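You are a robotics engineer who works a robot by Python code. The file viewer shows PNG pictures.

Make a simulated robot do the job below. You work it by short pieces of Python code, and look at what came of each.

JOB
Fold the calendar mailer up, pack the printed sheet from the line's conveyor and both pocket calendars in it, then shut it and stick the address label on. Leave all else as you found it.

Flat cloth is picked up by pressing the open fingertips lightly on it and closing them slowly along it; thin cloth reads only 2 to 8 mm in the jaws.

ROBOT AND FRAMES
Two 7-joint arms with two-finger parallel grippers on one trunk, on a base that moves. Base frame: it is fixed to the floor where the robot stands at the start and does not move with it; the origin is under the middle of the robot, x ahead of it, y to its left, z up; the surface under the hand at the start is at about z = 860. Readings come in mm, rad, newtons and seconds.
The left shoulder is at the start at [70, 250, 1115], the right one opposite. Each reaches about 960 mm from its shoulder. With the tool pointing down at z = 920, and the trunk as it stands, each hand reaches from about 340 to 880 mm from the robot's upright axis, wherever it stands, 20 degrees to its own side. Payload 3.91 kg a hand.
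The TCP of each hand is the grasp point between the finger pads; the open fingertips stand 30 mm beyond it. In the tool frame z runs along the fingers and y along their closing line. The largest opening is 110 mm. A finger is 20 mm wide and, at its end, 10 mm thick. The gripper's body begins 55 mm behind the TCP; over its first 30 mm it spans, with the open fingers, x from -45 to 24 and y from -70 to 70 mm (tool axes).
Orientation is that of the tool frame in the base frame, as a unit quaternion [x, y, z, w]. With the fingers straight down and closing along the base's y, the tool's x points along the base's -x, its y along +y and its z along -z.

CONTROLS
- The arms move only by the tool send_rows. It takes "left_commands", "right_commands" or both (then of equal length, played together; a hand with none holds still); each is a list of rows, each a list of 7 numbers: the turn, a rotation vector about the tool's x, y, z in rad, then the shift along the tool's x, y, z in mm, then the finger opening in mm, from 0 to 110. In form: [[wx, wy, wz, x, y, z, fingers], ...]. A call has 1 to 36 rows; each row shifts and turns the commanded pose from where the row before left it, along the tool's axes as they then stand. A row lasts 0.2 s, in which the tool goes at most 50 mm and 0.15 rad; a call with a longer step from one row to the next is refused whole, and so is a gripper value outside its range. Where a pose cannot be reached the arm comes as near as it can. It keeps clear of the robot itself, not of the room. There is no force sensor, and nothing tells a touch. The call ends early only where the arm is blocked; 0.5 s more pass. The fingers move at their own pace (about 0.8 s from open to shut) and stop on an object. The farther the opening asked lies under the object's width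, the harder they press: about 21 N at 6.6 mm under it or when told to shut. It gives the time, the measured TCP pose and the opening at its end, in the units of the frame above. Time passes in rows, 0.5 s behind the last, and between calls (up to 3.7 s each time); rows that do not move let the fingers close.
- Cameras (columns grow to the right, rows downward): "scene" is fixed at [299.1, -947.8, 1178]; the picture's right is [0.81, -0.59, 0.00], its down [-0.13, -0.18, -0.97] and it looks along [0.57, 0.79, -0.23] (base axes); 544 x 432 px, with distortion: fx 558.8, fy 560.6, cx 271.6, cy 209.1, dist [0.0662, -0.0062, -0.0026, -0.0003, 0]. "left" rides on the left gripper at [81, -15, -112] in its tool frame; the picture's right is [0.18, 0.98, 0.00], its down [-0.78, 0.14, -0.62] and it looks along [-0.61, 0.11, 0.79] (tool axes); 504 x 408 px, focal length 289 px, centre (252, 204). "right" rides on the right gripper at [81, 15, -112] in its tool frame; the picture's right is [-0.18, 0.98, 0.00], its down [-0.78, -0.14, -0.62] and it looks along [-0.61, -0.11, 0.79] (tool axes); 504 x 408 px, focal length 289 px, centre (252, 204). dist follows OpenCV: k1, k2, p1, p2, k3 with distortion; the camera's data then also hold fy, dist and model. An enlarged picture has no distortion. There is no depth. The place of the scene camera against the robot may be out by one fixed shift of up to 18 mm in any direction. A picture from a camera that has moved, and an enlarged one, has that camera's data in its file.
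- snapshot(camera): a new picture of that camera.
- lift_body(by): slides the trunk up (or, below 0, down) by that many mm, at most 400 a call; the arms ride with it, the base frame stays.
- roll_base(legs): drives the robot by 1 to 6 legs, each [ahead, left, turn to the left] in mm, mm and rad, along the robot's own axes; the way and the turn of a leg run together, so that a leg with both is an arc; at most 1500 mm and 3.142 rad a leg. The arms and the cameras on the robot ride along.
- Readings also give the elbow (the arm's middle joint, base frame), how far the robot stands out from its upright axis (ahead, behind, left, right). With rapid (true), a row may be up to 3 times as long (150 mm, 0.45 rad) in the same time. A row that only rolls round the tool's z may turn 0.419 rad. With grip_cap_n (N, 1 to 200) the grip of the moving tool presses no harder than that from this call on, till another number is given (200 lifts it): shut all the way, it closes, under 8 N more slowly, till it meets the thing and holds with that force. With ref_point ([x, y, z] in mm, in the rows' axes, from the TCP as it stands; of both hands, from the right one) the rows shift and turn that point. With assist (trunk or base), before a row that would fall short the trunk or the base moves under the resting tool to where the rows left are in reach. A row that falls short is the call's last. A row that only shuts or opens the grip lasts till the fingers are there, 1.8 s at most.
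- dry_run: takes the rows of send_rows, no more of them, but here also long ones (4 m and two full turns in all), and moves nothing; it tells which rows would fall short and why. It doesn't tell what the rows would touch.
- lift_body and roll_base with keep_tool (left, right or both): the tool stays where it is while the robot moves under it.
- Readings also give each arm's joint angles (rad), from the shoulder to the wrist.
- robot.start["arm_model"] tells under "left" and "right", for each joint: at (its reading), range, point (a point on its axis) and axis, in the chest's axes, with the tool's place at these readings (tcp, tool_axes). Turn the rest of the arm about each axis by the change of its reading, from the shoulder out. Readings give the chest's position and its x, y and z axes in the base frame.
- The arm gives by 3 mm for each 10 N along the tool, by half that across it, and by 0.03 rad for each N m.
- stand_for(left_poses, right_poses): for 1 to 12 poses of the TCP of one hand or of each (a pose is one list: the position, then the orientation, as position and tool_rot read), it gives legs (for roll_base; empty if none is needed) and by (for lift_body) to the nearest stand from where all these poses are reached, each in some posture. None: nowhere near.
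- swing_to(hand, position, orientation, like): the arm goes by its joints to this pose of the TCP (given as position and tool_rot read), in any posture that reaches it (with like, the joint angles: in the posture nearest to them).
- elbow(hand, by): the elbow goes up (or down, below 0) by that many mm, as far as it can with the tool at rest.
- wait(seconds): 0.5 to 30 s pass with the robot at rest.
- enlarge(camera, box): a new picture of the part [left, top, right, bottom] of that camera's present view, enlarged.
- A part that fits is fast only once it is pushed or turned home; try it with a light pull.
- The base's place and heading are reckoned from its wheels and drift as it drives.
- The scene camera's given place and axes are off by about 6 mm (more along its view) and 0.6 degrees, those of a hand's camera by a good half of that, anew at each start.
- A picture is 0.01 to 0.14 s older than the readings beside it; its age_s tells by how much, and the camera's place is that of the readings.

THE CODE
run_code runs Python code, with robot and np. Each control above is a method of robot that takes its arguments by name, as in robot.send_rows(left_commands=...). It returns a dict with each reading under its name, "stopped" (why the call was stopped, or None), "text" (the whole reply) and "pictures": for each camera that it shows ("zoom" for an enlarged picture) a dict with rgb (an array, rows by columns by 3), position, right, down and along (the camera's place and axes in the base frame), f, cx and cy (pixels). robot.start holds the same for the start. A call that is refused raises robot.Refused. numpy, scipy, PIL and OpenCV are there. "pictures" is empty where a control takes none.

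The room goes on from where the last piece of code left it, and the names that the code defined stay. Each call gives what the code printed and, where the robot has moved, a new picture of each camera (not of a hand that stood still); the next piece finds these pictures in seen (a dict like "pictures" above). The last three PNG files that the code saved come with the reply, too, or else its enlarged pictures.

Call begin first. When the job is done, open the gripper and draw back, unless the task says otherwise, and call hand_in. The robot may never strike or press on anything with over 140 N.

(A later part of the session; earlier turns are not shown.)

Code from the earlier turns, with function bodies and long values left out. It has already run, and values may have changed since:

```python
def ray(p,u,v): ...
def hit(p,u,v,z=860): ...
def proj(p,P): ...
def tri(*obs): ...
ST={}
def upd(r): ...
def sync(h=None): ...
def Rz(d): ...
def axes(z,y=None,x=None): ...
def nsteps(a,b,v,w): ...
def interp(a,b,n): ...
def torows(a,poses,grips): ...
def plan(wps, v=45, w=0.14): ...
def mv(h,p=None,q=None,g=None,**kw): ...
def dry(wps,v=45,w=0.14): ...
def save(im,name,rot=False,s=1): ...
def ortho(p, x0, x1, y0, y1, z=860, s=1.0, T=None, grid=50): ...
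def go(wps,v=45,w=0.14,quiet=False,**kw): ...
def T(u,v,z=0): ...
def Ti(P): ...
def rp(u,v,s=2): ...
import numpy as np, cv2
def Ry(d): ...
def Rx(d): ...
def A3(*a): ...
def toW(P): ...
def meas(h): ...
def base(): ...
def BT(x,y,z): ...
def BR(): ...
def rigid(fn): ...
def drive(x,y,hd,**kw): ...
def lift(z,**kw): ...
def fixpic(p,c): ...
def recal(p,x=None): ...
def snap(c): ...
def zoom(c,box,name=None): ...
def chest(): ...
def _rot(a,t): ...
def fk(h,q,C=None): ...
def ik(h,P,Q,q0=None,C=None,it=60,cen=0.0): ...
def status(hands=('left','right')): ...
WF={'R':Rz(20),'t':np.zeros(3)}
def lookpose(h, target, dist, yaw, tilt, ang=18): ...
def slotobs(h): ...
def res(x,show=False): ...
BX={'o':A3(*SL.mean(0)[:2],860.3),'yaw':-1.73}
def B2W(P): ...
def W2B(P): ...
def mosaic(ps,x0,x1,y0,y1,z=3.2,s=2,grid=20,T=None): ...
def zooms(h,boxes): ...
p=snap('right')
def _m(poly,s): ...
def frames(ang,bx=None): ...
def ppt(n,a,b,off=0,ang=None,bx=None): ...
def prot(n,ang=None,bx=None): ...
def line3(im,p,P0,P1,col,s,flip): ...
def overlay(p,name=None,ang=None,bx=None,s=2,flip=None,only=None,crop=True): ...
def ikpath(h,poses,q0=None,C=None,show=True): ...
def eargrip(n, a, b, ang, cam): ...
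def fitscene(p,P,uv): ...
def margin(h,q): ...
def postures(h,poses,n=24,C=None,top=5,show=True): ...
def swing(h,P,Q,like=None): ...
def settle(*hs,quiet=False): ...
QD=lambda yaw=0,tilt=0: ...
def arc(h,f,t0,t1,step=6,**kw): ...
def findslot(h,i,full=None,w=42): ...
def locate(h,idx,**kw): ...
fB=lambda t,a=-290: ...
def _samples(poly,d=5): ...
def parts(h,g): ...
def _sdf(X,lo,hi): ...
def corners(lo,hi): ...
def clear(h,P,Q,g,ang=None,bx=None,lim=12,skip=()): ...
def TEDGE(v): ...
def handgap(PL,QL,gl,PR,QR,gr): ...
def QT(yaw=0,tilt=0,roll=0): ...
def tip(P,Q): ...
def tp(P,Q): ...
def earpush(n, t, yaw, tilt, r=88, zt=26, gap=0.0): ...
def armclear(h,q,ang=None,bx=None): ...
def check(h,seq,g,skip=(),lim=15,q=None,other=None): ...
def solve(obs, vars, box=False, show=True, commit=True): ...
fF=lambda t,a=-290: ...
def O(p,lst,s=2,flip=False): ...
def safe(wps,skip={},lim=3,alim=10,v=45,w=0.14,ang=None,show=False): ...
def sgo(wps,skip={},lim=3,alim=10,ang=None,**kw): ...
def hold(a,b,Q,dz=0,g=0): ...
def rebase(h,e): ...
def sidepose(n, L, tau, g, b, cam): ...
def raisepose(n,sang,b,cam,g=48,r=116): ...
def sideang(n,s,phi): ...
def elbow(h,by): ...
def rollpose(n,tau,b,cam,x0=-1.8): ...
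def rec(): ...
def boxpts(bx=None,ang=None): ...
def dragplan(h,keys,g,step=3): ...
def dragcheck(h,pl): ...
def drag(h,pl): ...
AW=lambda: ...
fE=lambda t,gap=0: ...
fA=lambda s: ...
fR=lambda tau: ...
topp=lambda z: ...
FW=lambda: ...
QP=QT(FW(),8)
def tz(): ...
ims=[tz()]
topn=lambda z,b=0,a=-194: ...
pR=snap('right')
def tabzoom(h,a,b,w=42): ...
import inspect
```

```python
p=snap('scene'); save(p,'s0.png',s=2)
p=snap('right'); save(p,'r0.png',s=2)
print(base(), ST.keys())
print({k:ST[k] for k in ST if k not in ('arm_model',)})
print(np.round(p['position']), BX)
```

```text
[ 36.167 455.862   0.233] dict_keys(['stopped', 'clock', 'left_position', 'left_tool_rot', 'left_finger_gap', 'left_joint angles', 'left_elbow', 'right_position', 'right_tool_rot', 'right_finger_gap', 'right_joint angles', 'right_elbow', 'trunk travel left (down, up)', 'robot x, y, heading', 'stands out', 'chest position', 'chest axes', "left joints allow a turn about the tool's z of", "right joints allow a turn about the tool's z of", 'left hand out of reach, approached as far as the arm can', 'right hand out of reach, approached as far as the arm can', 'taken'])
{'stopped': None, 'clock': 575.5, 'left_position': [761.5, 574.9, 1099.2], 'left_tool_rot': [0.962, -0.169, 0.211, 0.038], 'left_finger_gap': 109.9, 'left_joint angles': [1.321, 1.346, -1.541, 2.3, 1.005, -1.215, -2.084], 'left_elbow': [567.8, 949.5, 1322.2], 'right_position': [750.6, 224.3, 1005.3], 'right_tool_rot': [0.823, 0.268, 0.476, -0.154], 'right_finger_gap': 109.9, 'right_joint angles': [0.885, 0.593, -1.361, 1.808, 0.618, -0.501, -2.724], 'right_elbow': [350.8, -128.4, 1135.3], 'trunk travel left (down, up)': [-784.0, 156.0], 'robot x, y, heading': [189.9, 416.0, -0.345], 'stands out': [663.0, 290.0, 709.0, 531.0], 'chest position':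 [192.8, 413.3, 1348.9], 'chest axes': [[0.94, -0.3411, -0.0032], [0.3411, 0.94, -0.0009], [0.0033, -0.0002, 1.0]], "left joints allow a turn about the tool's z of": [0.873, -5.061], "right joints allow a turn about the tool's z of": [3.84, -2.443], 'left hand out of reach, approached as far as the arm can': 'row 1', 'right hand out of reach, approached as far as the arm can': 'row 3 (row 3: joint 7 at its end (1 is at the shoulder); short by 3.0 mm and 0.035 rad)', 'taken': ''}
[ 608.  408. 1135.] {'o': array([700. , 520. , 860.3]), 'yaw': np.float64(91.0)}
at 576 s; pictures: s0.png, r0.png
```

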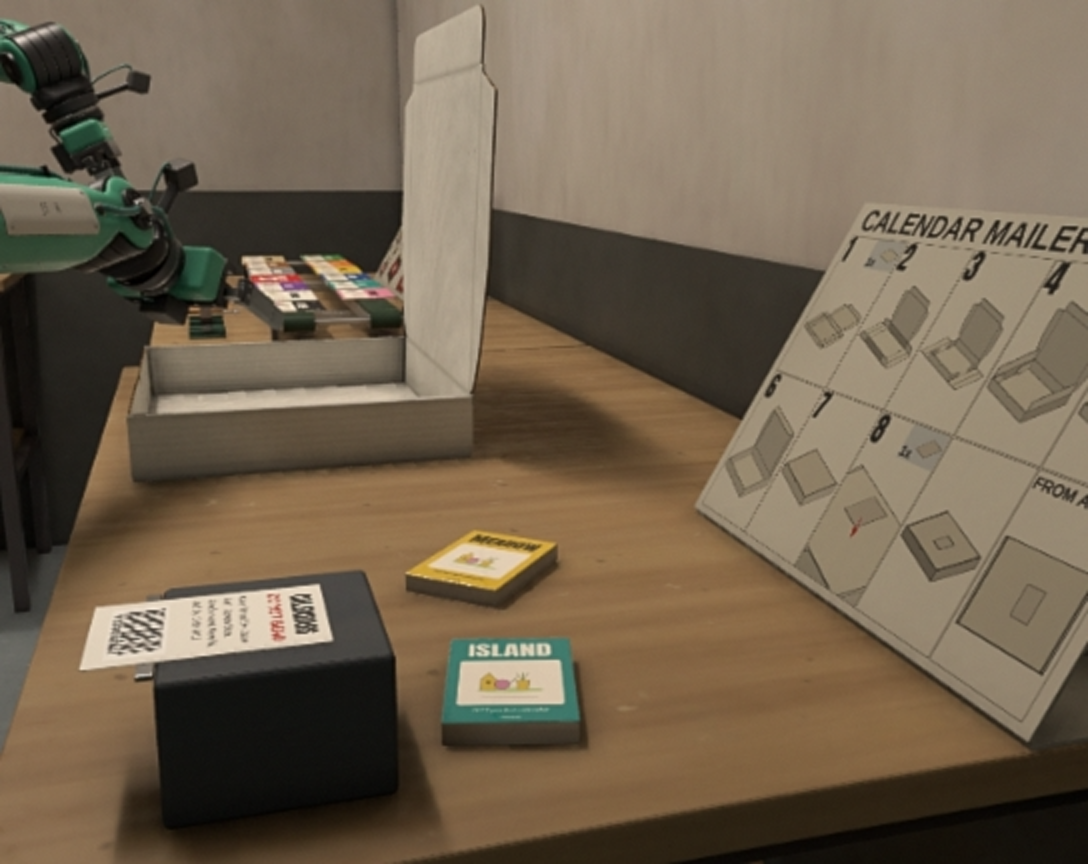

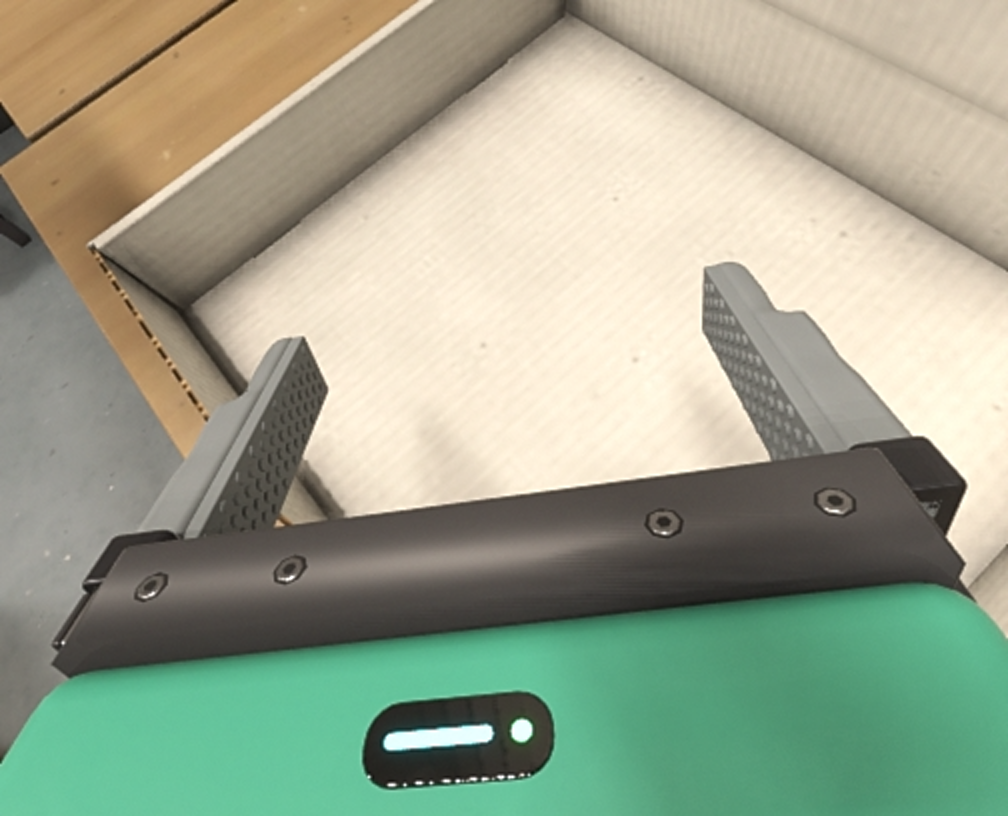

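```python
z=zoom('scene',[345,95,544,253],'z1.png')
z=zoom('scene',[345,170,465,300],'z2.png')
z=zoom('scene',[424,200,544,370],'z3.png')
```

```text
at 576 s; pictures: z1.png, z2.png, z3.png
```

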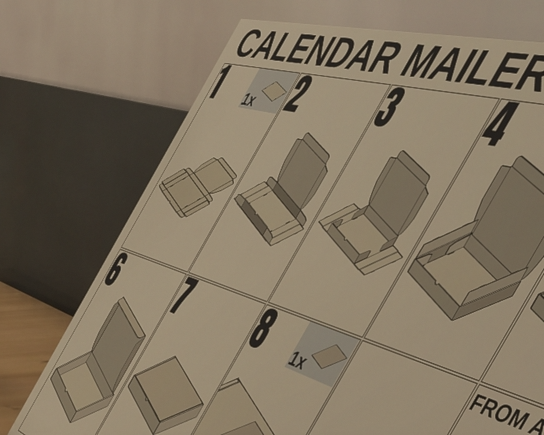

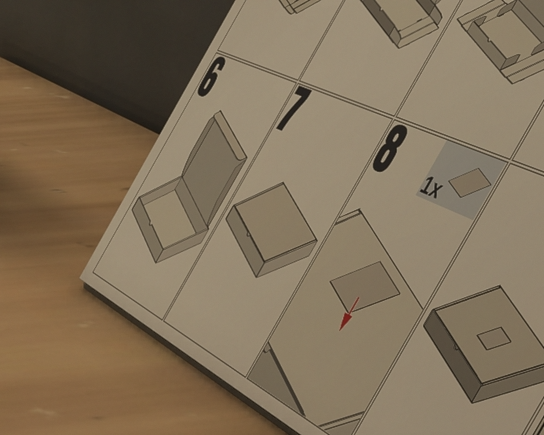

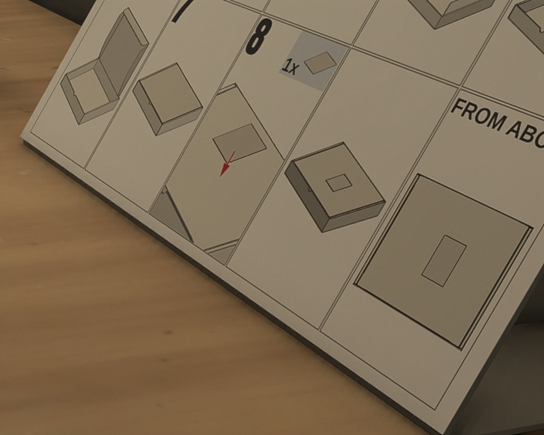

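```python
b=base()
wps=[{'right':((600,440,1090),QT(45,55),110)},{'right':((570,256,1110),QT(10,45),110),'left':((570,680,1110),QT(0,45),110)}]
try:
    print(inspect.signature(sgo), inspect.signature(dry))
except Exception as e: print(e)
sgo(wps)
print(ST['stands out'])
```

```text
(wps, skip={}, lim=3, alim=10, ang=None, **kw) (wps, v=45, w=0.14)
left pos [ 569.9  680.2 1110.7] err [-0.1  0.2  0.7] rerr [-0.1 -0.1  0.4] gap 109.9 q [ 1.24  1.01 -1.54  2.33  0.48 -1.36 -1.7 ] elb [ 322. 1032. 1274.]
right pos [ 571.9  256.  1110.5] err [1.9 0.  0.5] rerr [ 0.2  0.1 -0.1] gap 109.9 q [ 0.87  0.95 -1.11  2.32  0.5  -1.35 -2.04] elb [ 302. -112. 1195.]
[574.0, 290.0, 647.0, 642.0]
at 578 s; pictures: scene, right, left
```

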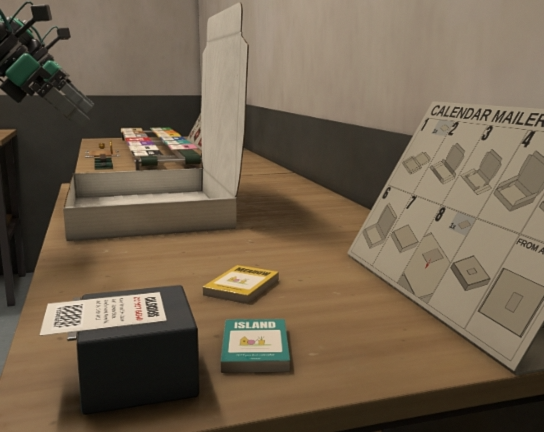

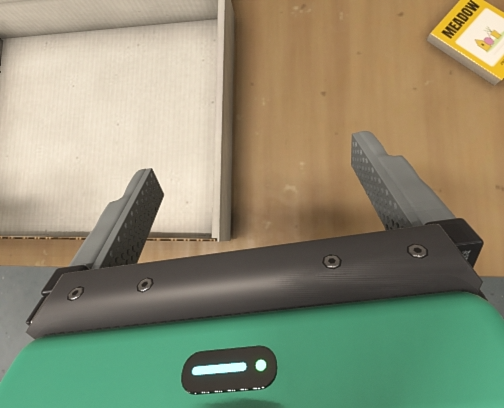

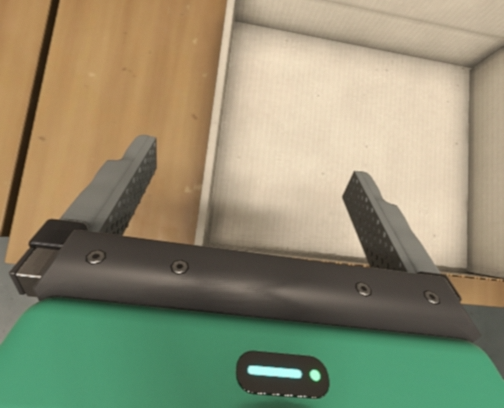

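```python
lift(1440)
drive(40,60,0)
drive(40,60,90)
pl=snap('left');pr=snap('right')
save(np.hstack([pl['rgb'],pr['rgb']]),'a.png')
drive(40,60,179.9)
status(); print(base())
b=base()
go([{'left':((b[0]-560,b[1]-220,1260),QT(180,85),110),'right':((b[0]-560,b[1]+220,1260),QT(180,85),110)}])
```

```text
base [ 36.1 456.    0.2] chest z 1439.6 None []
base [34.5 61.4 -0.1] chest z 1441.5 None []
base [41.4 62.8 94.2] chest z 1439.7 None []
base [  37.3   62.  -177.7] chest z 1439.5 None []
left pos [-487.1 -185.6 1201.2] err [0. 0. 0.] rerr [0. 0. 0.] gap 109.9 q [ 1.25  1.01 -1.55  2.33  0.49 -1.35 -1.7 ] elb [-230. -528. 1365.]
right pos [-504.4  237.2 1201.9] err [0. 0. 0.] rerr [0. 0. 0.] gap 109.9 q [ 0.86  0.94 -1.1   2.32  0.49 -1.35 -2.05] elb [-247.  612. 1281.]
[  37.343   62.012 -177.681]
left pos [-524.4 -158.3 1259.1] err [-1.7 -0.3 -0.9] rerr [-0.1  0.2  0. ] gap 109.9 q [ 1.1   0.94 -1.59  2.31 -0.42 -1.35 -1.48] elb [-234. -513. 1327.]
right pos [-523.3  282.  1260. ] err [-0.7  0.  -0. ] rerr [-0.1 -0.2 -0.1] gap 109.9 q [ 0.63  1.   -1.08  2.36 -0.45 -1.26 -1.69] elb [-195.  628. 1257.]
at 593 s; pictures: scene, right, left, a.png
```

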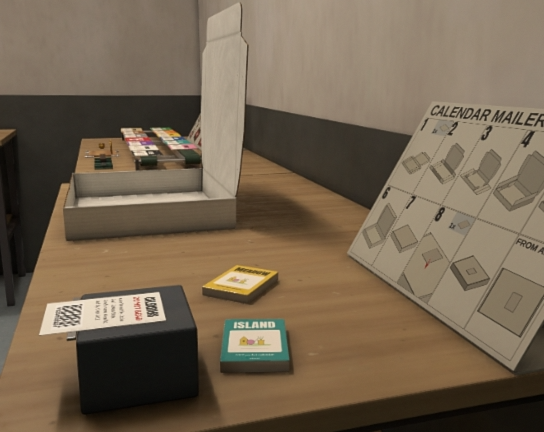

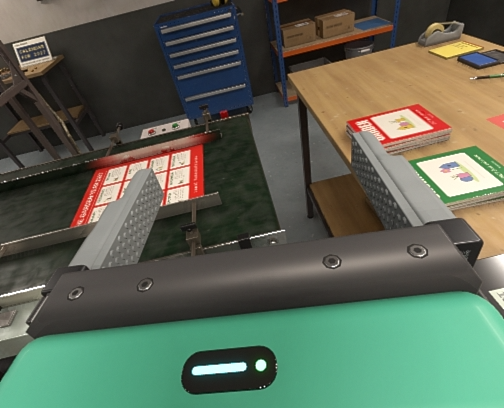

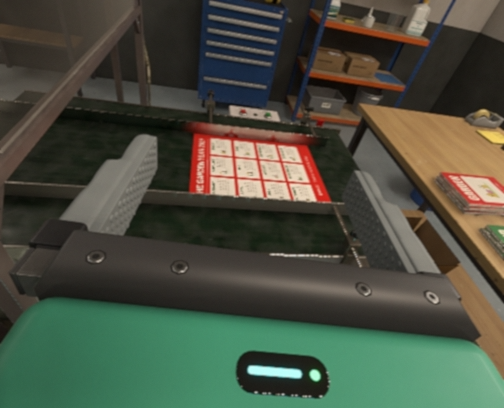

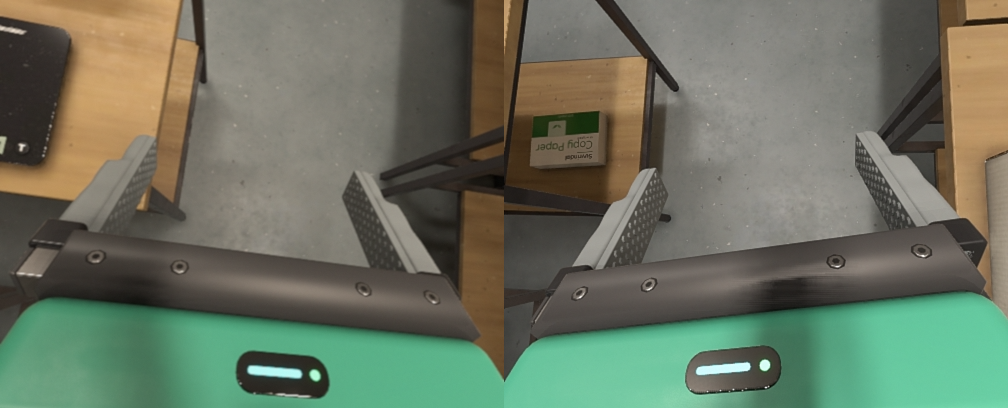

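```python
pl=snap('left');pr=snap('right')
save(pl,'l.png',s=2);save(pr,'r.png',s=2)
zl=zoom('left',[170,80,380,250],'zl.png')
print(pl['position'],pr['position'])
```

```text
[-415.25  -177.926 1354.527] [-413.667  297.699 1352.594]
at 593 s; pictures: l.png, r.png, zl.png
```

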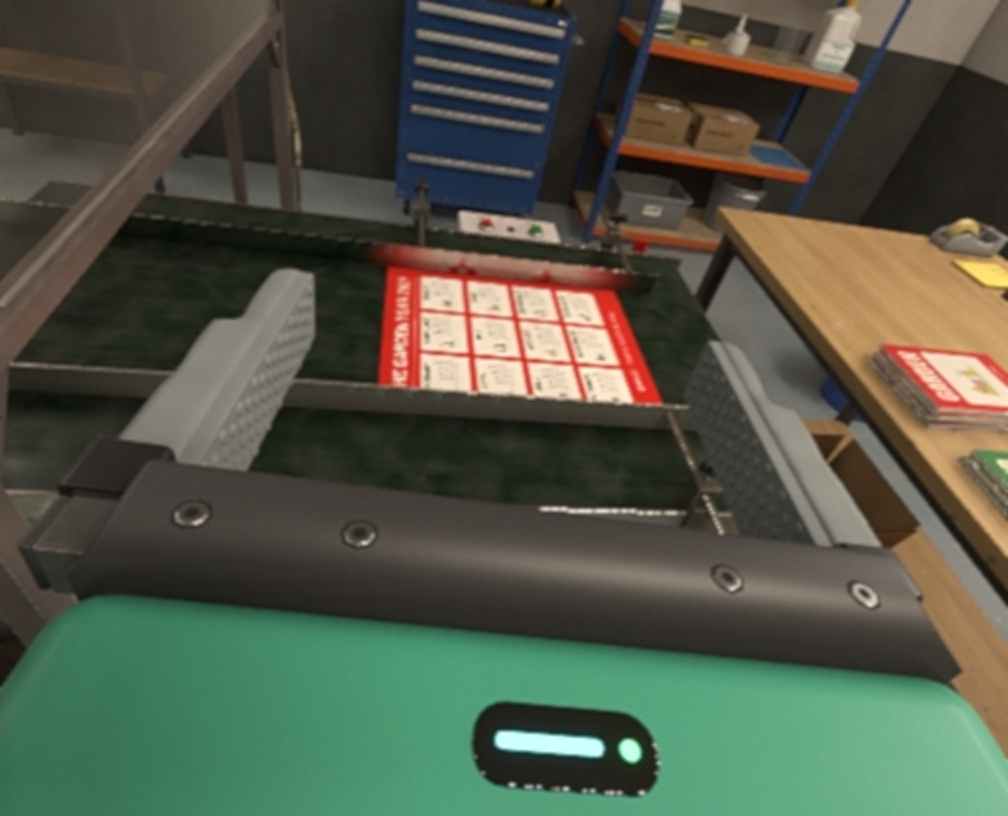

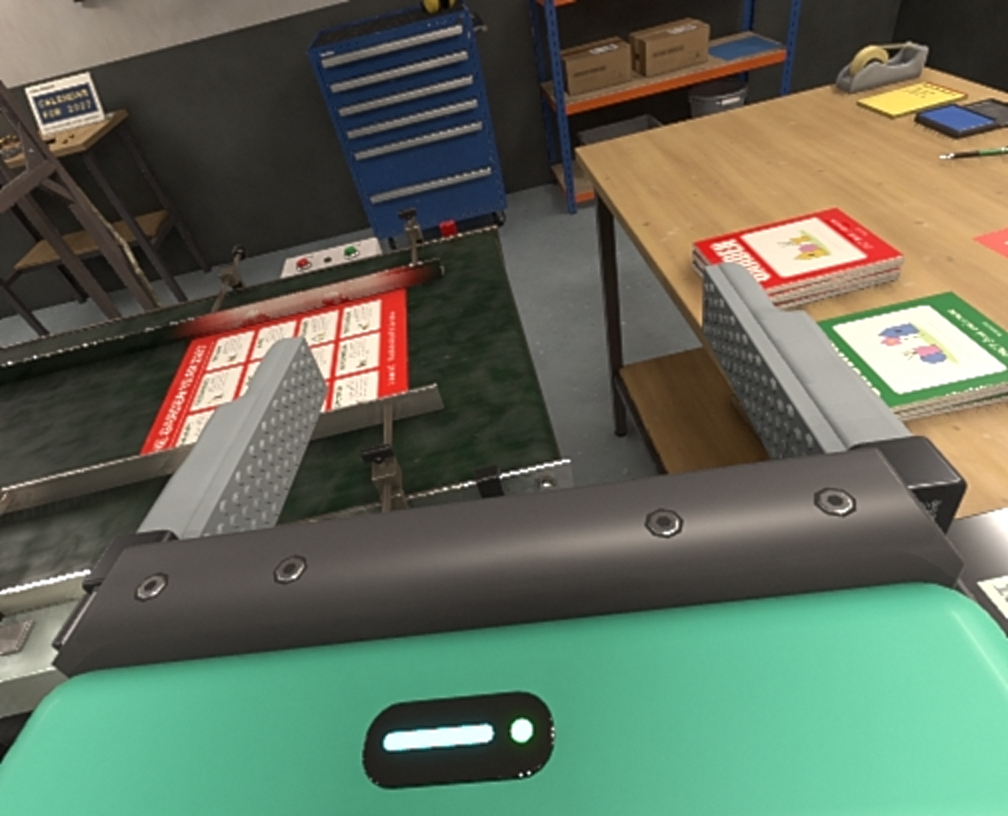

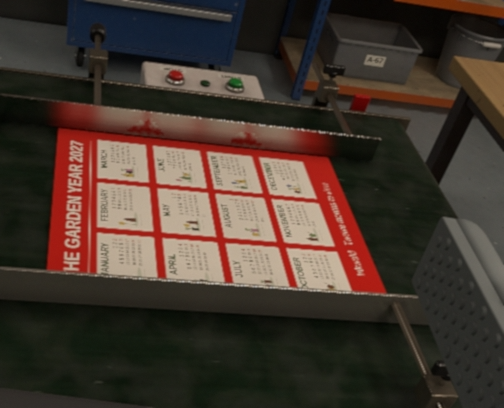

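```python
pts={'sheet far-up':((388,266),(190,339)),'sheet far-down':((614,291),(406,289)),'belt end far':((680,260),(498,227)),
'desk corner far':((722,209),(577,150)),'near rail end top':((690,407),(437,384)),'far rail end top':((657,275),(441,266)),
'green btn':((536,230),(351,251)),'red btn':((486,223),(304,263)),'knob near':((708,471),(376,456)),'red block':((640,246),(448,228)),
'frame top far':((278,15),(48,165)),'knob far1':((422,186),(238,252)),'knob far2':((619,219),(408,214))}
for k,(a,b) in pts.items():
    X,e=tri((pl,a[0]/2,a[1]/2),(pr,b[0]/2,b[1]/2));print(k,np.round(X),e)
```

```text
sheet far-up [-1162.  -277.   914.] [0.7, 0.7]
sheet far-down [-1208.    70.   907.] [0.3, 0.3]
belt end far [-1371.   218.   901.] [1.1, 1.1]
desk corner far [-1680.   390.   891.] [1.2, 1.2]
near rail end top [-958.  137.  907.] [2.7, 2.7]
far rail end top [-1221.   132.   934.] [5.5, 5.5]
green btn [-1373.   -51.   908.] [0.9, 0.9]
red btn [-1366.  -140.   907.] [0.1, 0.1]
knob near [-802.   99.  956.] [2.0, 2.0]
red block [-1359.   134.   921.] [2.3, 2.3]
frame top far [-1378.  -474.  1149.] [1.4, 1.4]
knob far1 [-1385.  -256.   943.] [0.3, 0.3]
knob far2 [-1343.    77.   967.] [0.8, 0.8]
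at 593 s; pictures: none, as the robot has not moved
```

```python
b=base()
V={}
def both(n): V[n]=(snap('left'),snap('right')); return np.hstack([V[n][0]['rgb'],V[n][1]['rgb']])
V['0']=(pl,pr)
go([{'left':((b[0]-520,b[1]-200,1280),QT(180+40,85),110),'right':((b[0]-520,b[1]+200,1280),QT(180+40,85),110)}])
i1=both('1')
go([{'left':((b[0]-520,b[1]-200,1250),QT(180+20,50),110),'right':((b[0]-520,b[1]+200,1250),QT(180+20,50),110)}])
i2=both('2')
go([{'left':((b[0]-520,b[1]-200,1250),QT(180-35,60),110),'right':((b[0]-520,b[1]+200,1250),QT(180-35,60),110)}])
i3=both('3')
save(i1,'i1.png',s=1.5);save(i2,'i2.png',s=1.5);save(i3,'i3.png',s=1.5)
```

```text
left pos [-482.5 -138.  1278.6] err [ 0.2 -0.1 -1.4] rerr [-0.  -0.  -0.1] gap 109.9 q [ 0.6   0.39 -1.03  2.21 -0.89 -2.01 -2.07] elb [-238. -336. 1137.]
right pos [-481.8  263.  1280.3] err [0.9 1.  0.3] rerr [-0.2  0.1 -0. ] gap 109.9 q [ 0.6   1.32 -1.01  2.35 -0.53 -0.33 -1.43] elb [-129.  688. 1348.]
left pos [-483.2 -139.  1248.8] err [-0.5 -1.1 -1.2] rerr [-0.3  0.2 -0.2] gap 109.9 q [ 0.4   0.18 -0.5   2.33 -0.3  -1.95 -2.5 ] elb [-188. -265. 1086.]
right pos [-481.9  262.7 1250.5] err [0.7 0.7 0.5] rerr [-0.1  0.3 -0.3] gap 109.9 q [ 1.13  1.16 -1.33  2.43  0.57 -1.11 -2.03] elb [-219.  661. 1372.]
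left pos [-483.2 -140.1 1248.7] err [-0.6 -2.1 -1.3] rerr [ 0.   0.2 -0.3] gap 109.9 q [ 0.36  0.86 -0.47  2.34  0.75 -1.   -2.82] elb [-121. -495. 1199.]
right pos [-481.2  260.1 1251. ] err [ 1.5 -1.9  1. ] rerr [-0.2  0.1  0. ] gap 109.9 q [ 1.66  0.63 -1.98  2.31  0.62 -2.01 -0.84] elb [-381.  518. 1461.]
at 601 s; pictures: scene, right, left, i1.png, i2.png, i3.png
```

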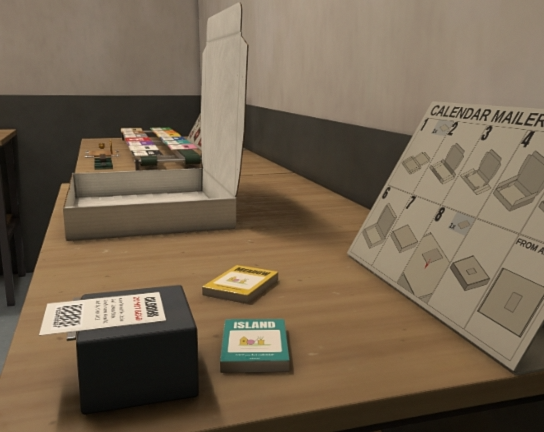

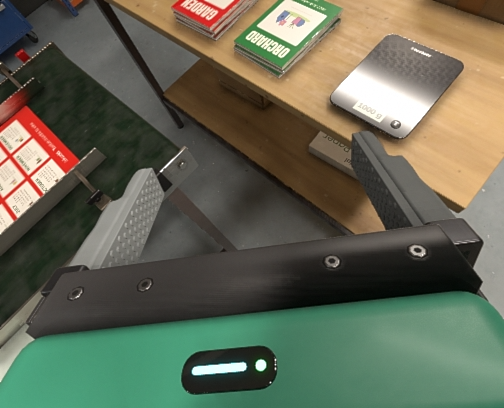

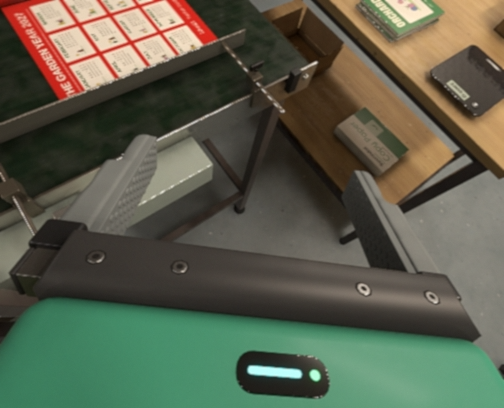

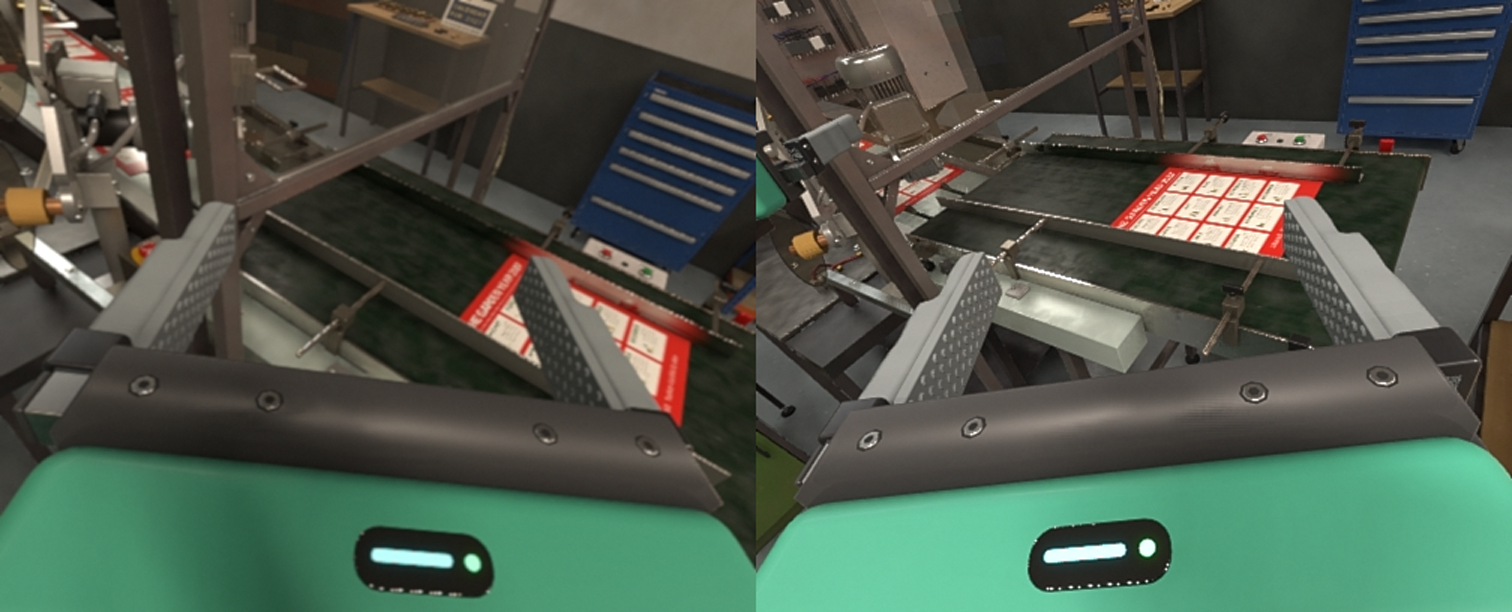

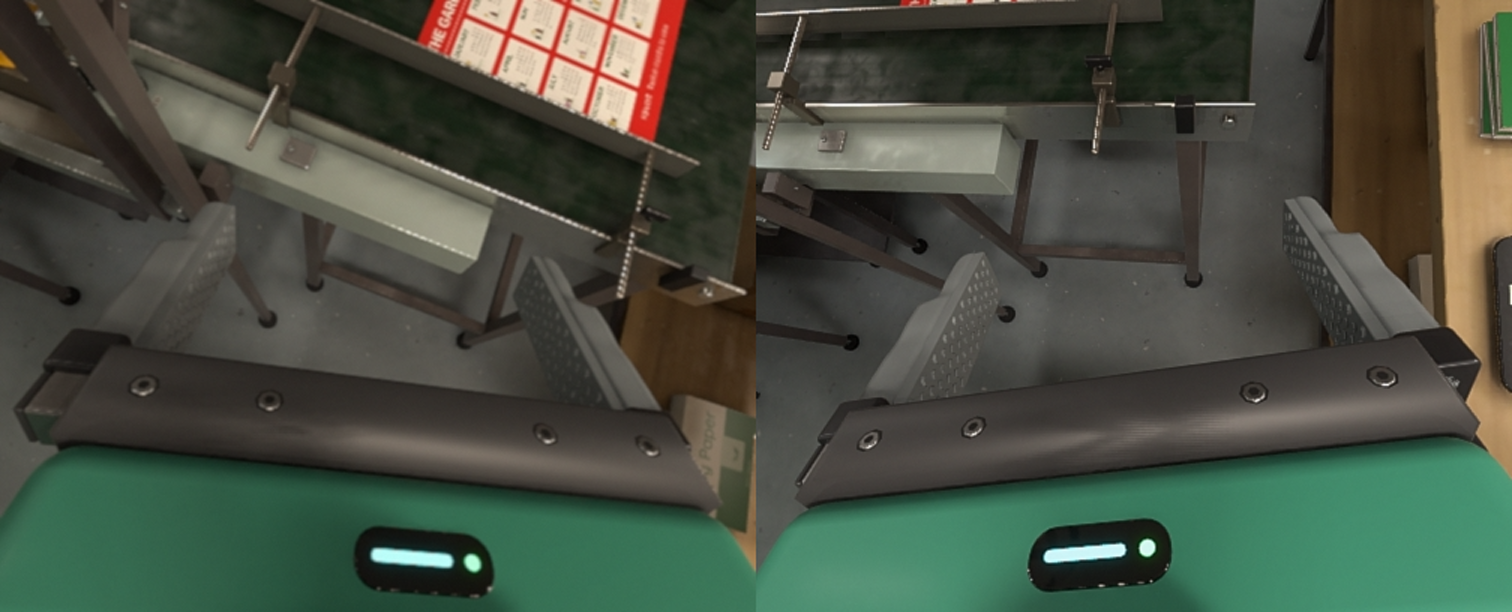

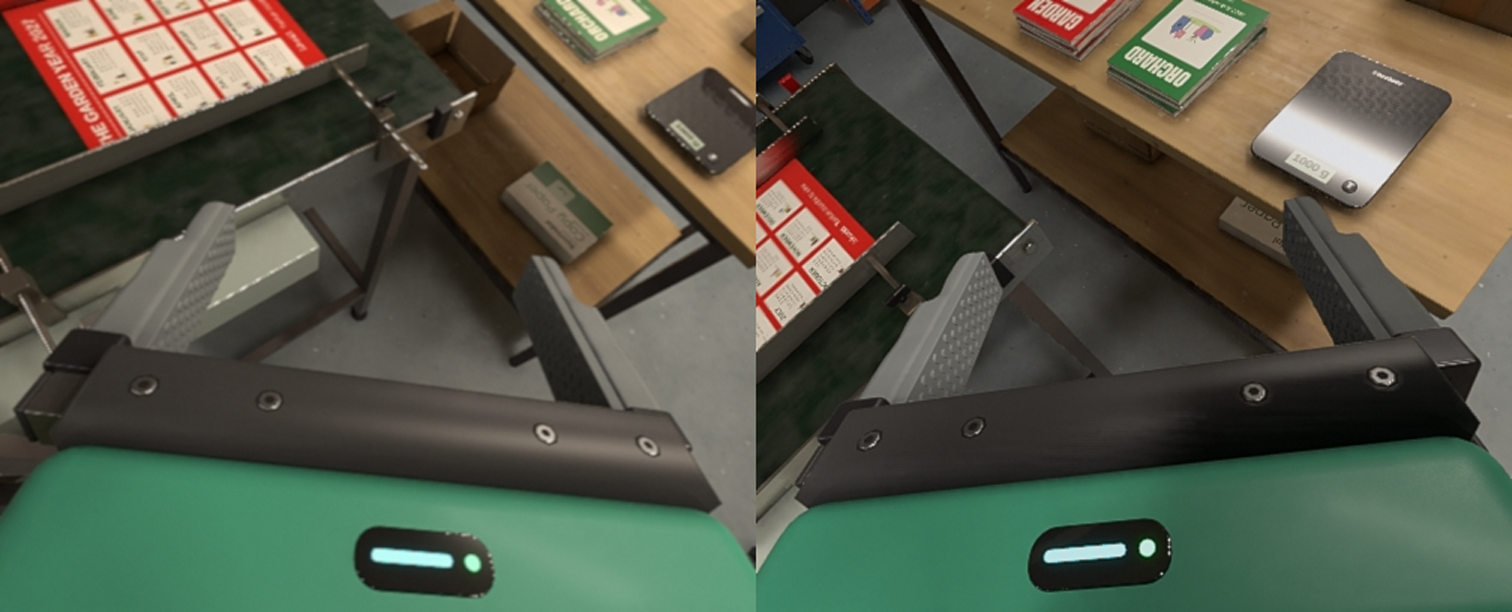

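```python
def T2(n,a,b,s=1.5):
    return tri((V[n][0],a[0]/s,a[1]/s),(V[n][1],b[0]/s-504,b[1]/s))
for k,n,a,b in [('foot1','2',(464,341),(1193,280)),('foot2','2',(314,285),(1039,270)),('framefoot','2',(267,319),(1006,314)),('foot4','2',(70,296),(851,342)),
 ('rod dn','2',(621,296),(1095,152)),('rod up','2',(249,148),(767,148)),('greybox','2',(461,273),(1014,193)),('plate end','2',(745,293),(1254,104)),('bolt','2',(708,292),(1229,120)),
 ('post junction','1',(240,208),(880,180)),('far junction','1',(518,85),(1140,27)),
 ('rail end','3',(367,44),(899,222)),('plate end','3',(474,93),(1032,220)),('sheet dn near','3',(327,58),(853,260)),('scale btn','3',(712,157),(1350,187)),('orchard corner','3',(587,55),(1178,105))]:
    X,e=T2(n,a,b);print(k,np.round(X),e)
for z in (860,890):
    print(z,[np.round(hit(V['3'][1],u/1.5-504,v/1.5,z)) for u,v in [(1456,315),(1160,135),(935,10)]])
print('desk foot',hit(V['3'][0],516/1.5,361/1.5,0), hit(V['3'][1],1026/1.5-504,190/1.5,0))
```

```text
foot1 [-809.  199.   24.] [1.8, 1.8]
foot2 [-744. -317.   33.] [1.1, 1.1]
framefoot [-578. -393.   29.] [1.5, 1.5]
foot4 [-372. -920.   43.] [3.1, 3.1]
rod dn [-703.  116.  935.] [0.2, 0.2]
rod up [-650. -342.  932.] [0.1, 0.1]
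greybox [-690.  -43.  805.] [0.8, 0.8]
plate end [-807.  287.  908.] [0.1, 0.1]
bolt [-800.  260.  881.] [0.1, 0.1]
post junction [-616. -402. 1134.] [3.5, 3.5]
far junction [-1384.  -476.  1144.] [2.8, 2.8]
rail end [-920.  147.  943.] [0.4, 0.4]
plate end [-812.  282.  908.] [1.2, 1.2]
sheet dn near [-906.   75.  951.] [1.0, 1.0]
scale btn [-552.  593.  905.] [0.9, 0.9]
orchard corner [-826.  560.  886.] [0.2, 0.2]
860 [array([-370.,  568.,  860.]), array([-825.,  519.,  860.]), array([-1414.,   433.,   860.])]
890 [array([-373.,  549.,  890.]), array([-802.,  503.,  890.]), array([-1357.,   422.,   890.])]
desk foot [-417.268  605.902    0.   ] [-1697.025   429.24      0.   ]
at 601 s; pictures: none, as the robot has not moved
```

```python
WF_table={'R':WF['R'],'t':np.array(WF['t'],float)*np.ones(3)}
Rc=Rz(-186.7)
WF['R']=Rc*WF_table['R'];WF['t']=Rc.apply(WF_table['t']-np.array([-809,285,0.]))
WF_conv={'R':WF['R'],'t':WF['t'].copy()}
sync();status();print(base())
b=base()
go([{'left':((b[0]+500,b[1]+170,1230),QT(0,55),110),'right':((b[0]+520,b[1]-200,1230),QT(10,55),110)}])
print(ST['stands out'])
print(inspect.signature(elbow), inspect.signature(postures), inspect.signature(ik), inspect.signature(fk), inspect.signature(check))
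```

```text
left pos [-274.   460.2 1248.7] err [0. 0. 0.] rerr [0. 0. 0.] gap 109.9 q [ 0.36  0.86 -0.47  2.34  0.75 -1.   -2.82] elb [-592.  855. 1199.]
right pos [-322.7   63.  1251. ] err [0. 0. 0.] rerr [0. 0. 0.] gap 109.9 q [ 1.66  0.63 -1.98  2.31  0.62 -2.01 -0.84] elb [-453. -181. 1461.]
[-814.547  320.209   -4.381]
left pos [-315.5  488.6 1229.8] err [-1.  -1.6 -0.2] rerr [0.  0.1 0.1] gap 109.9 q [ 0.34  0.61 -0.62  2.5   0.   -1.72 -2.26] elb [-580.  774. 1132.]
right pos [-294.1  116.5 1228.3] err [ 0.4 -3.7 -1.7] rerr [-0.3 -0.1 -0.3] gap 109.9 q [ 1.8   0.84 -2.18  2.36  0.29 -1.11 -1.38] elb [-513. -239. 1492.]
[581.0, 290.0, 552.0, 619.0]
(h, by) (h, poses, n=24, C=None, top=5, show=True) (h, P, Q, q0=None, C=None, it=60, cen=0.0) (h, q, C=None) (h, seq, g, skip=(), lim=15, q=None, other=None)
at 604 s; pictures: scene, right, left
```

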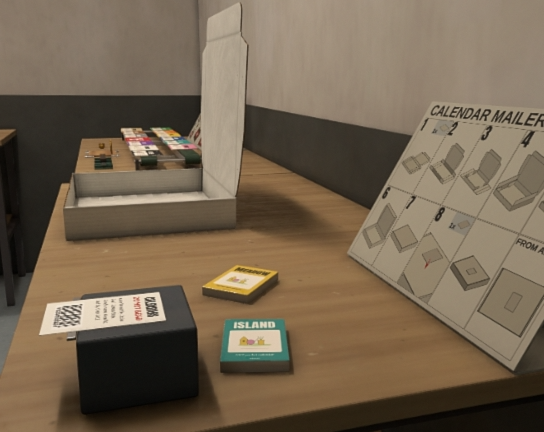

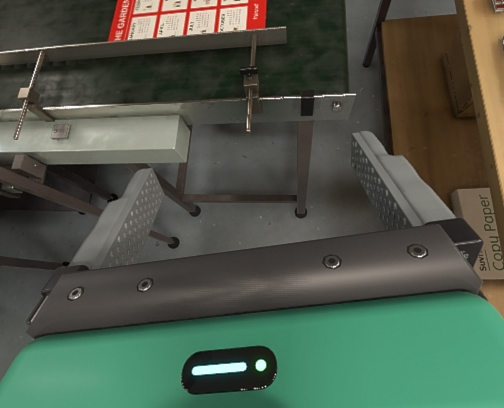

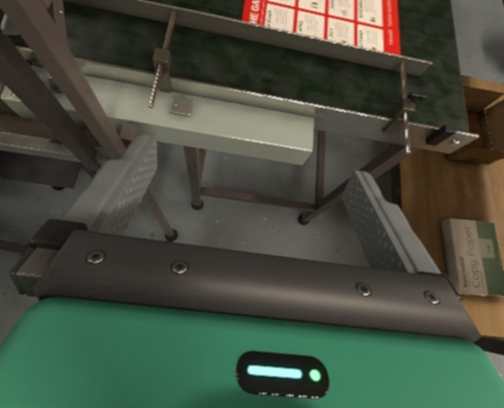

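```python
drive(-800,135,0)
drive(-480,135,0)
b=base();status()
go([{'left':((b[0]+560,b[1]+170,1220),QT(0,55),110),'right':((b[0]+580,b[1]-170,1200),QT(10,55),110)}])
V['4']=(snap('left'),snap('right'))
save(V['4'][0],'l.png',s=2);save(V['4'][1],'r.png',s=2)
```

```text
base [-800.6  138.1    0.4] chest z 1438.4 None []
base [-485.   133.1    0.6] chest z 1437.5 None []
left pos [   3.   343.8 1229.2] err [0. 0. 0.] rerr [0. 0. 0.] gap 109.9 q [ 0.35  0.61 -0.62  2.5   0.   -1.72 -2.26] elb [-286.  604. 1125.]
right pos [  56.1  -25.4 1227.2] err [0. 0. 0.] rerr [0. 0. 0.] gap 109.9 q [ 1.8   0.84 -2.18  2.36  0.29 -1.1  -1.38] elb [-134. -399. 1491.]
left pos [  74.2  303.5 1222. ] err [-0.8  0.4  2. ] rerr [-0.1 -0.2 -0.1] gap 109.9 q [ 0.47  0.52 -0.67  2.29  0.05 -1.58 -2.33] elb [-242.  572. 1130.]
right pos [  96.3  -37.5 1200.6] err [ 1.2 -0.6  0.6] rerr [-0.1  0.2  0.3] gap 109.9 q [ 1.74  0.8  -2.17  2.23  0.27 -1.09 -1.34] elb [-121. -389. 1477.]
at 611 s; pictures: scene, right, left, l.png, r.png
```

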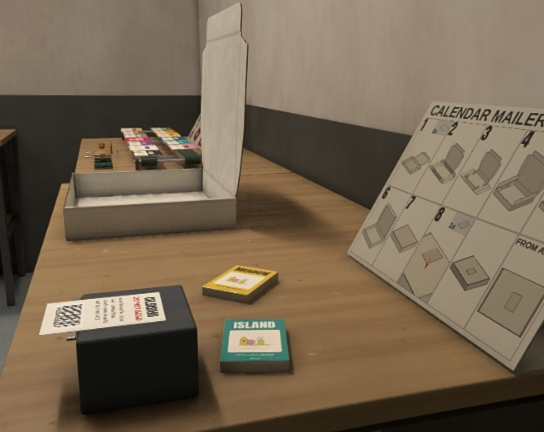

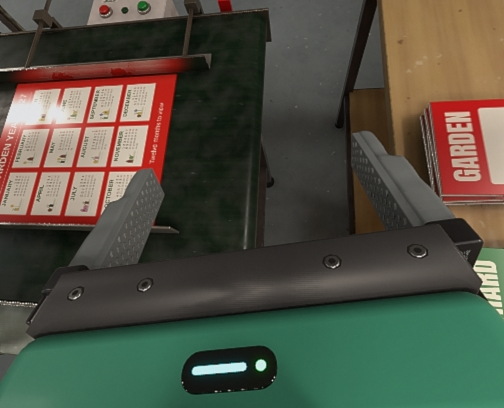

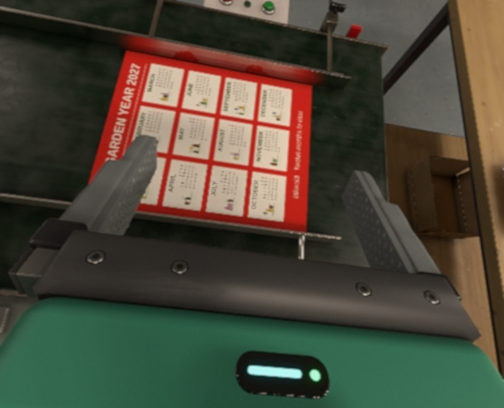

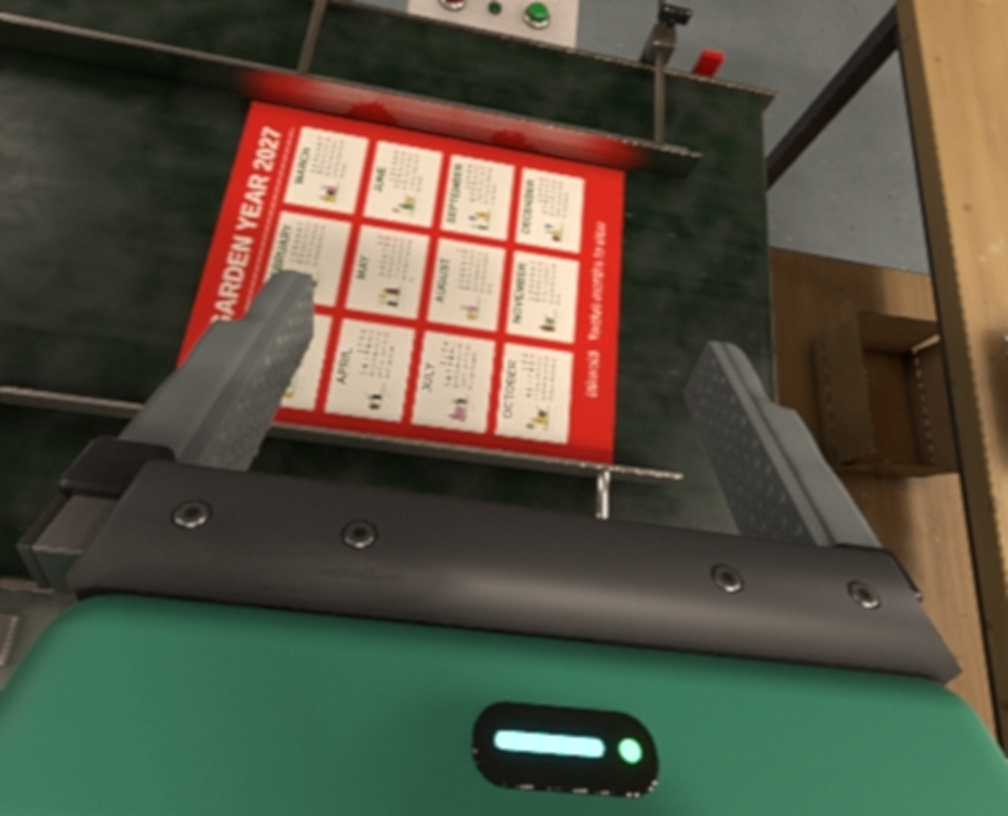

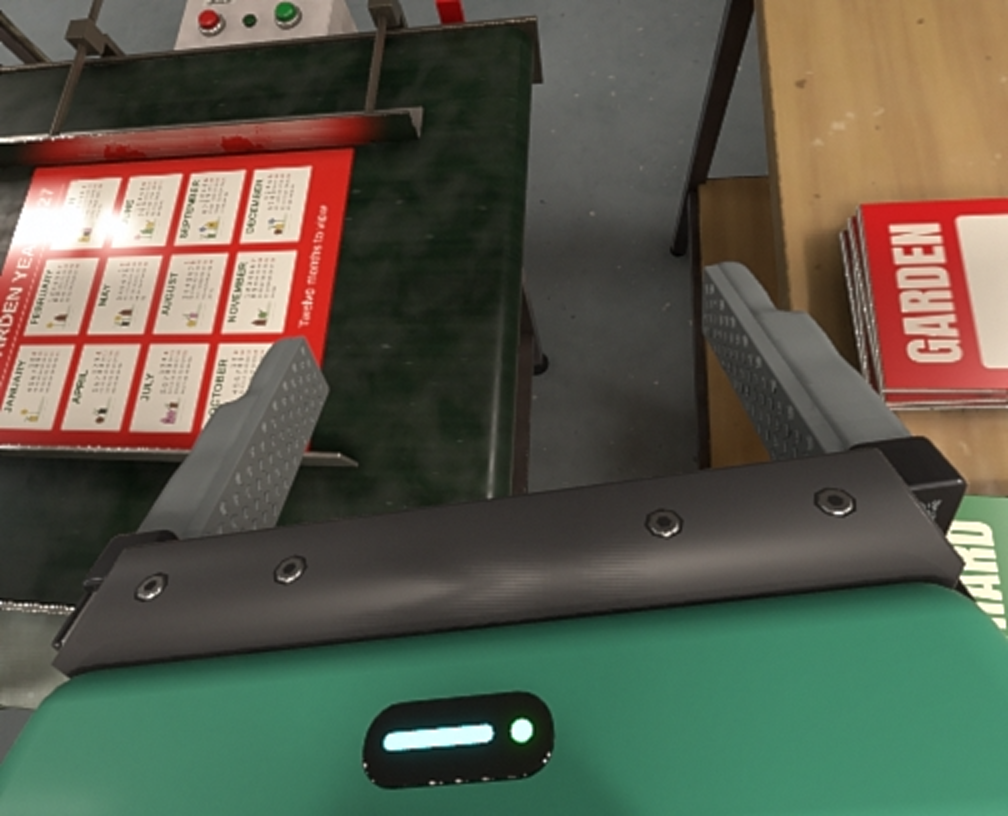

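```python
def T3(n,a,b,s=2):
    return tri((V[n][0],a[0]/s,a[1]/s),(V[n][1],b[0]/s,b[1]/s))
for k,a,b in [('far up',(252,100),(35,169)),('far dn',(625,171),(353,149)),('dec tr',(585,179),(312,167)),('nov bl',(502,332),(222,336)),('july bl',(411,425),(129,432)),('april bl',(324,412),(53,431)),
  ('far rail end top',(701,155),(421,109)),('near rail end top',(682,477),(357,463)),('plate far end',(774,94),(536,17)),('green',(538,13),(286,12))]:
    X,e=T3('4',a,b);print(k,np.round(X,1),e)
im=np.hstack([ortho(V['4'][i],50,650,-350,620,z=904,s=0.8) for i in (0,1)]);save(im,'o.png')
```

```text
far up [419.5 523.5 911. ] [1.0, 1.0]
far dn [423.9 175.7 908.6] [0.4, 0.4]
dec tr [406.4 214.5 908. ] [0.4, 0.4]
nov bl [238.1 276.4 900.5] [1.3, 1.3]
july bl [145.1 341.1 905.2] [0.0, 0.0]
april bl [142.7 407.6 914.1] [0.9, 0.9]
far rail end top [445.9 106.1 926.2] [1.1, 1.1]
near rail end top [125.3 122.  923.9] [2.4, 2.4]
plate far end [568.3  10.6 903.5] [1.4, 1.4]
green [601.5 276.6 908.3] [0.6, 0.6]
at 611 s; pictures: o.png
```

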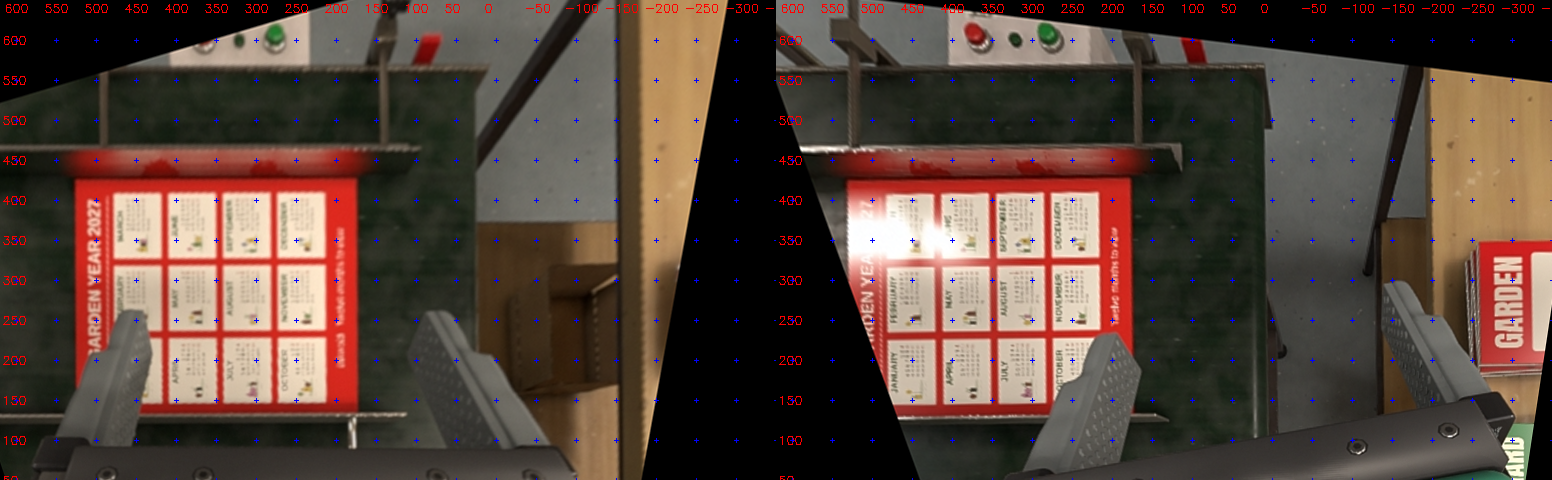

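```python
def elbpath(h,poses):
    q=np.array(ST[h+'_joint angles'])
    for P,Q in poses:
        r=ik(h,np.array(P,float),Q,q0=q)
        q=r[0] if isinstance(r,tuple) else r
        f=fk(h,q)
        print(np.round(P),np.round(q,2), r[1:] if isinstance(r,tuple) else '', [np.round(x) if isinstance(x,np.ndarray) else type(x) for x in f])
elbpath('left',[((150,330,1120),QT(0,40)),(tp((275,400,970),QT(0,30)),QT(0,30)),(tp((275,170,905),QT(0,30)),QT(0,30))])
print(ST['chest position'])
```

```text
[ 150  330 1120] [ 0.51  0.5  -0.65  1.91  0.27 -1.45 -2.42] (np.float64(0.0016422233702548244), np.float64(0.0001753308499488738)) [array([ 150.,  330., 1120.]), array([[ 1.,  0.,  1.],
       [-0., -1.,  0.],
       [ 1., -0., -1.]]), array([[-413.,  310., 1439.],
       [-414.,  386., 1439.],
       [-362.,  443., 1347.],
       [-225.,  567., 1136.],
       [-135.,  495., 1168.],
       [  28.,  330., 1266.],
       [  63.,  330., 1223.]]), array([[ 0., -1., -0.],
       [ 1.,  0.,  0.],
       [-0., -0.,  1.],
       [-0., -1., -1.],
       [-1.,  1., -0.],
       [-1., -1., -0.],
       [-1., -0.,  1.]])]
Traceback (most recent call last):
  File "code109", line 8, in <module>
    elbpath('left',[((150,330,1120),QT(0,40)),(tp((275,400,970),QT(0,30)),QT(0,30)),(tp((275,170,905),QT(0,30)),QT(0,30))])
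    ~~~~~~~^^^^^^^^^^^^^^^^^^^^^^^^^^^^^^^^^^^^^^^^^^^^^^^^^^^^^^^^^^^^^^^^^^^^^^^^^^^^^^^^^^^^^^^^^^^^^^^^^^^^^^^^^^^^^^^^
  File "code109", line 4, in elbpath
    r=ik(h,np.array(P,float),Q,q0=q)
           ~~~~~~~~^^^^^^^^^
ValueError: setting an array element with a sequence. The requested array has an inhomogeneous shape after 1 dimensions. The detected shape was (2,) + inhomogeneous part.
at 611 s; pictures: none, as the robot has not moved
```

```python
print(tp((275,400,970),QT(0,30)))
def TP(tipp,Q): return np.array(tipp,float)-Q.apply([0,0,30.])
def elbpath(h,poses,q=None):
    q=np.array(ST[h+'_joint angles']) if q is None else q
    for P,Q in poses:
        q,e1,e2=ik(h,np.array(P,float),Q,q0=q)
        f=fk(h,q)
        print(np.round(P),np.round(q,2),'e',round(e1,1),round(e2,3),'elb',np.round(f[2][3]),'wr',np.round(f[2][5]))
    return q
elbpath('left',[((150,330,1120),QT(0,40)),(TP((275,400,970),QT(0,30)),QT(0,30)),(TP((275,400,905),QT(0,30)),QT(0,30)),(TP((275,170,905),QT(0,30)),QT(0,30))])
```

```text
(array([260.   , 400.   , 995.981]), Rotation.from_matrix(array([[ 0.866, -0.   ,  0.5  ],
                            [-0.   , -1.   ,  0.   ],
                            [ 0.5  , -0.   , -0.866]])))
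[ 150  330 1120] [ 0.51  0.5  -0.65  1.91  0.27 -1.45 -2.42] e 0.0 0.0 elb [-225.  567. 1136.] wr [  28.  330. 1266.]
[260. 400. 996.] [ 0.65  0.42 -0.66  1.28  0.46 -1.15 -2.68] e 0.1 0.008 elb [-178.  541. 1155.] wr [ 165.  400. 1161.]
[260. 400. 931.] [ 0.63  0.38 -0.68  1.12  0.43 -1.   -2.7 ] e 0.1 0.001 elb [-181.  523. 1143.] wr [ 165.  400. 1096.]
[260. 170. 931.] [ 0.71 -0.   -0.8   0.93  0.16 -1.06 -2.43] e 0.1 0.002 elb [-141.  373. 1146.] wr [ 165.  170. 1096.]
at 611 s; pictures: none, as the robot has not moved
```

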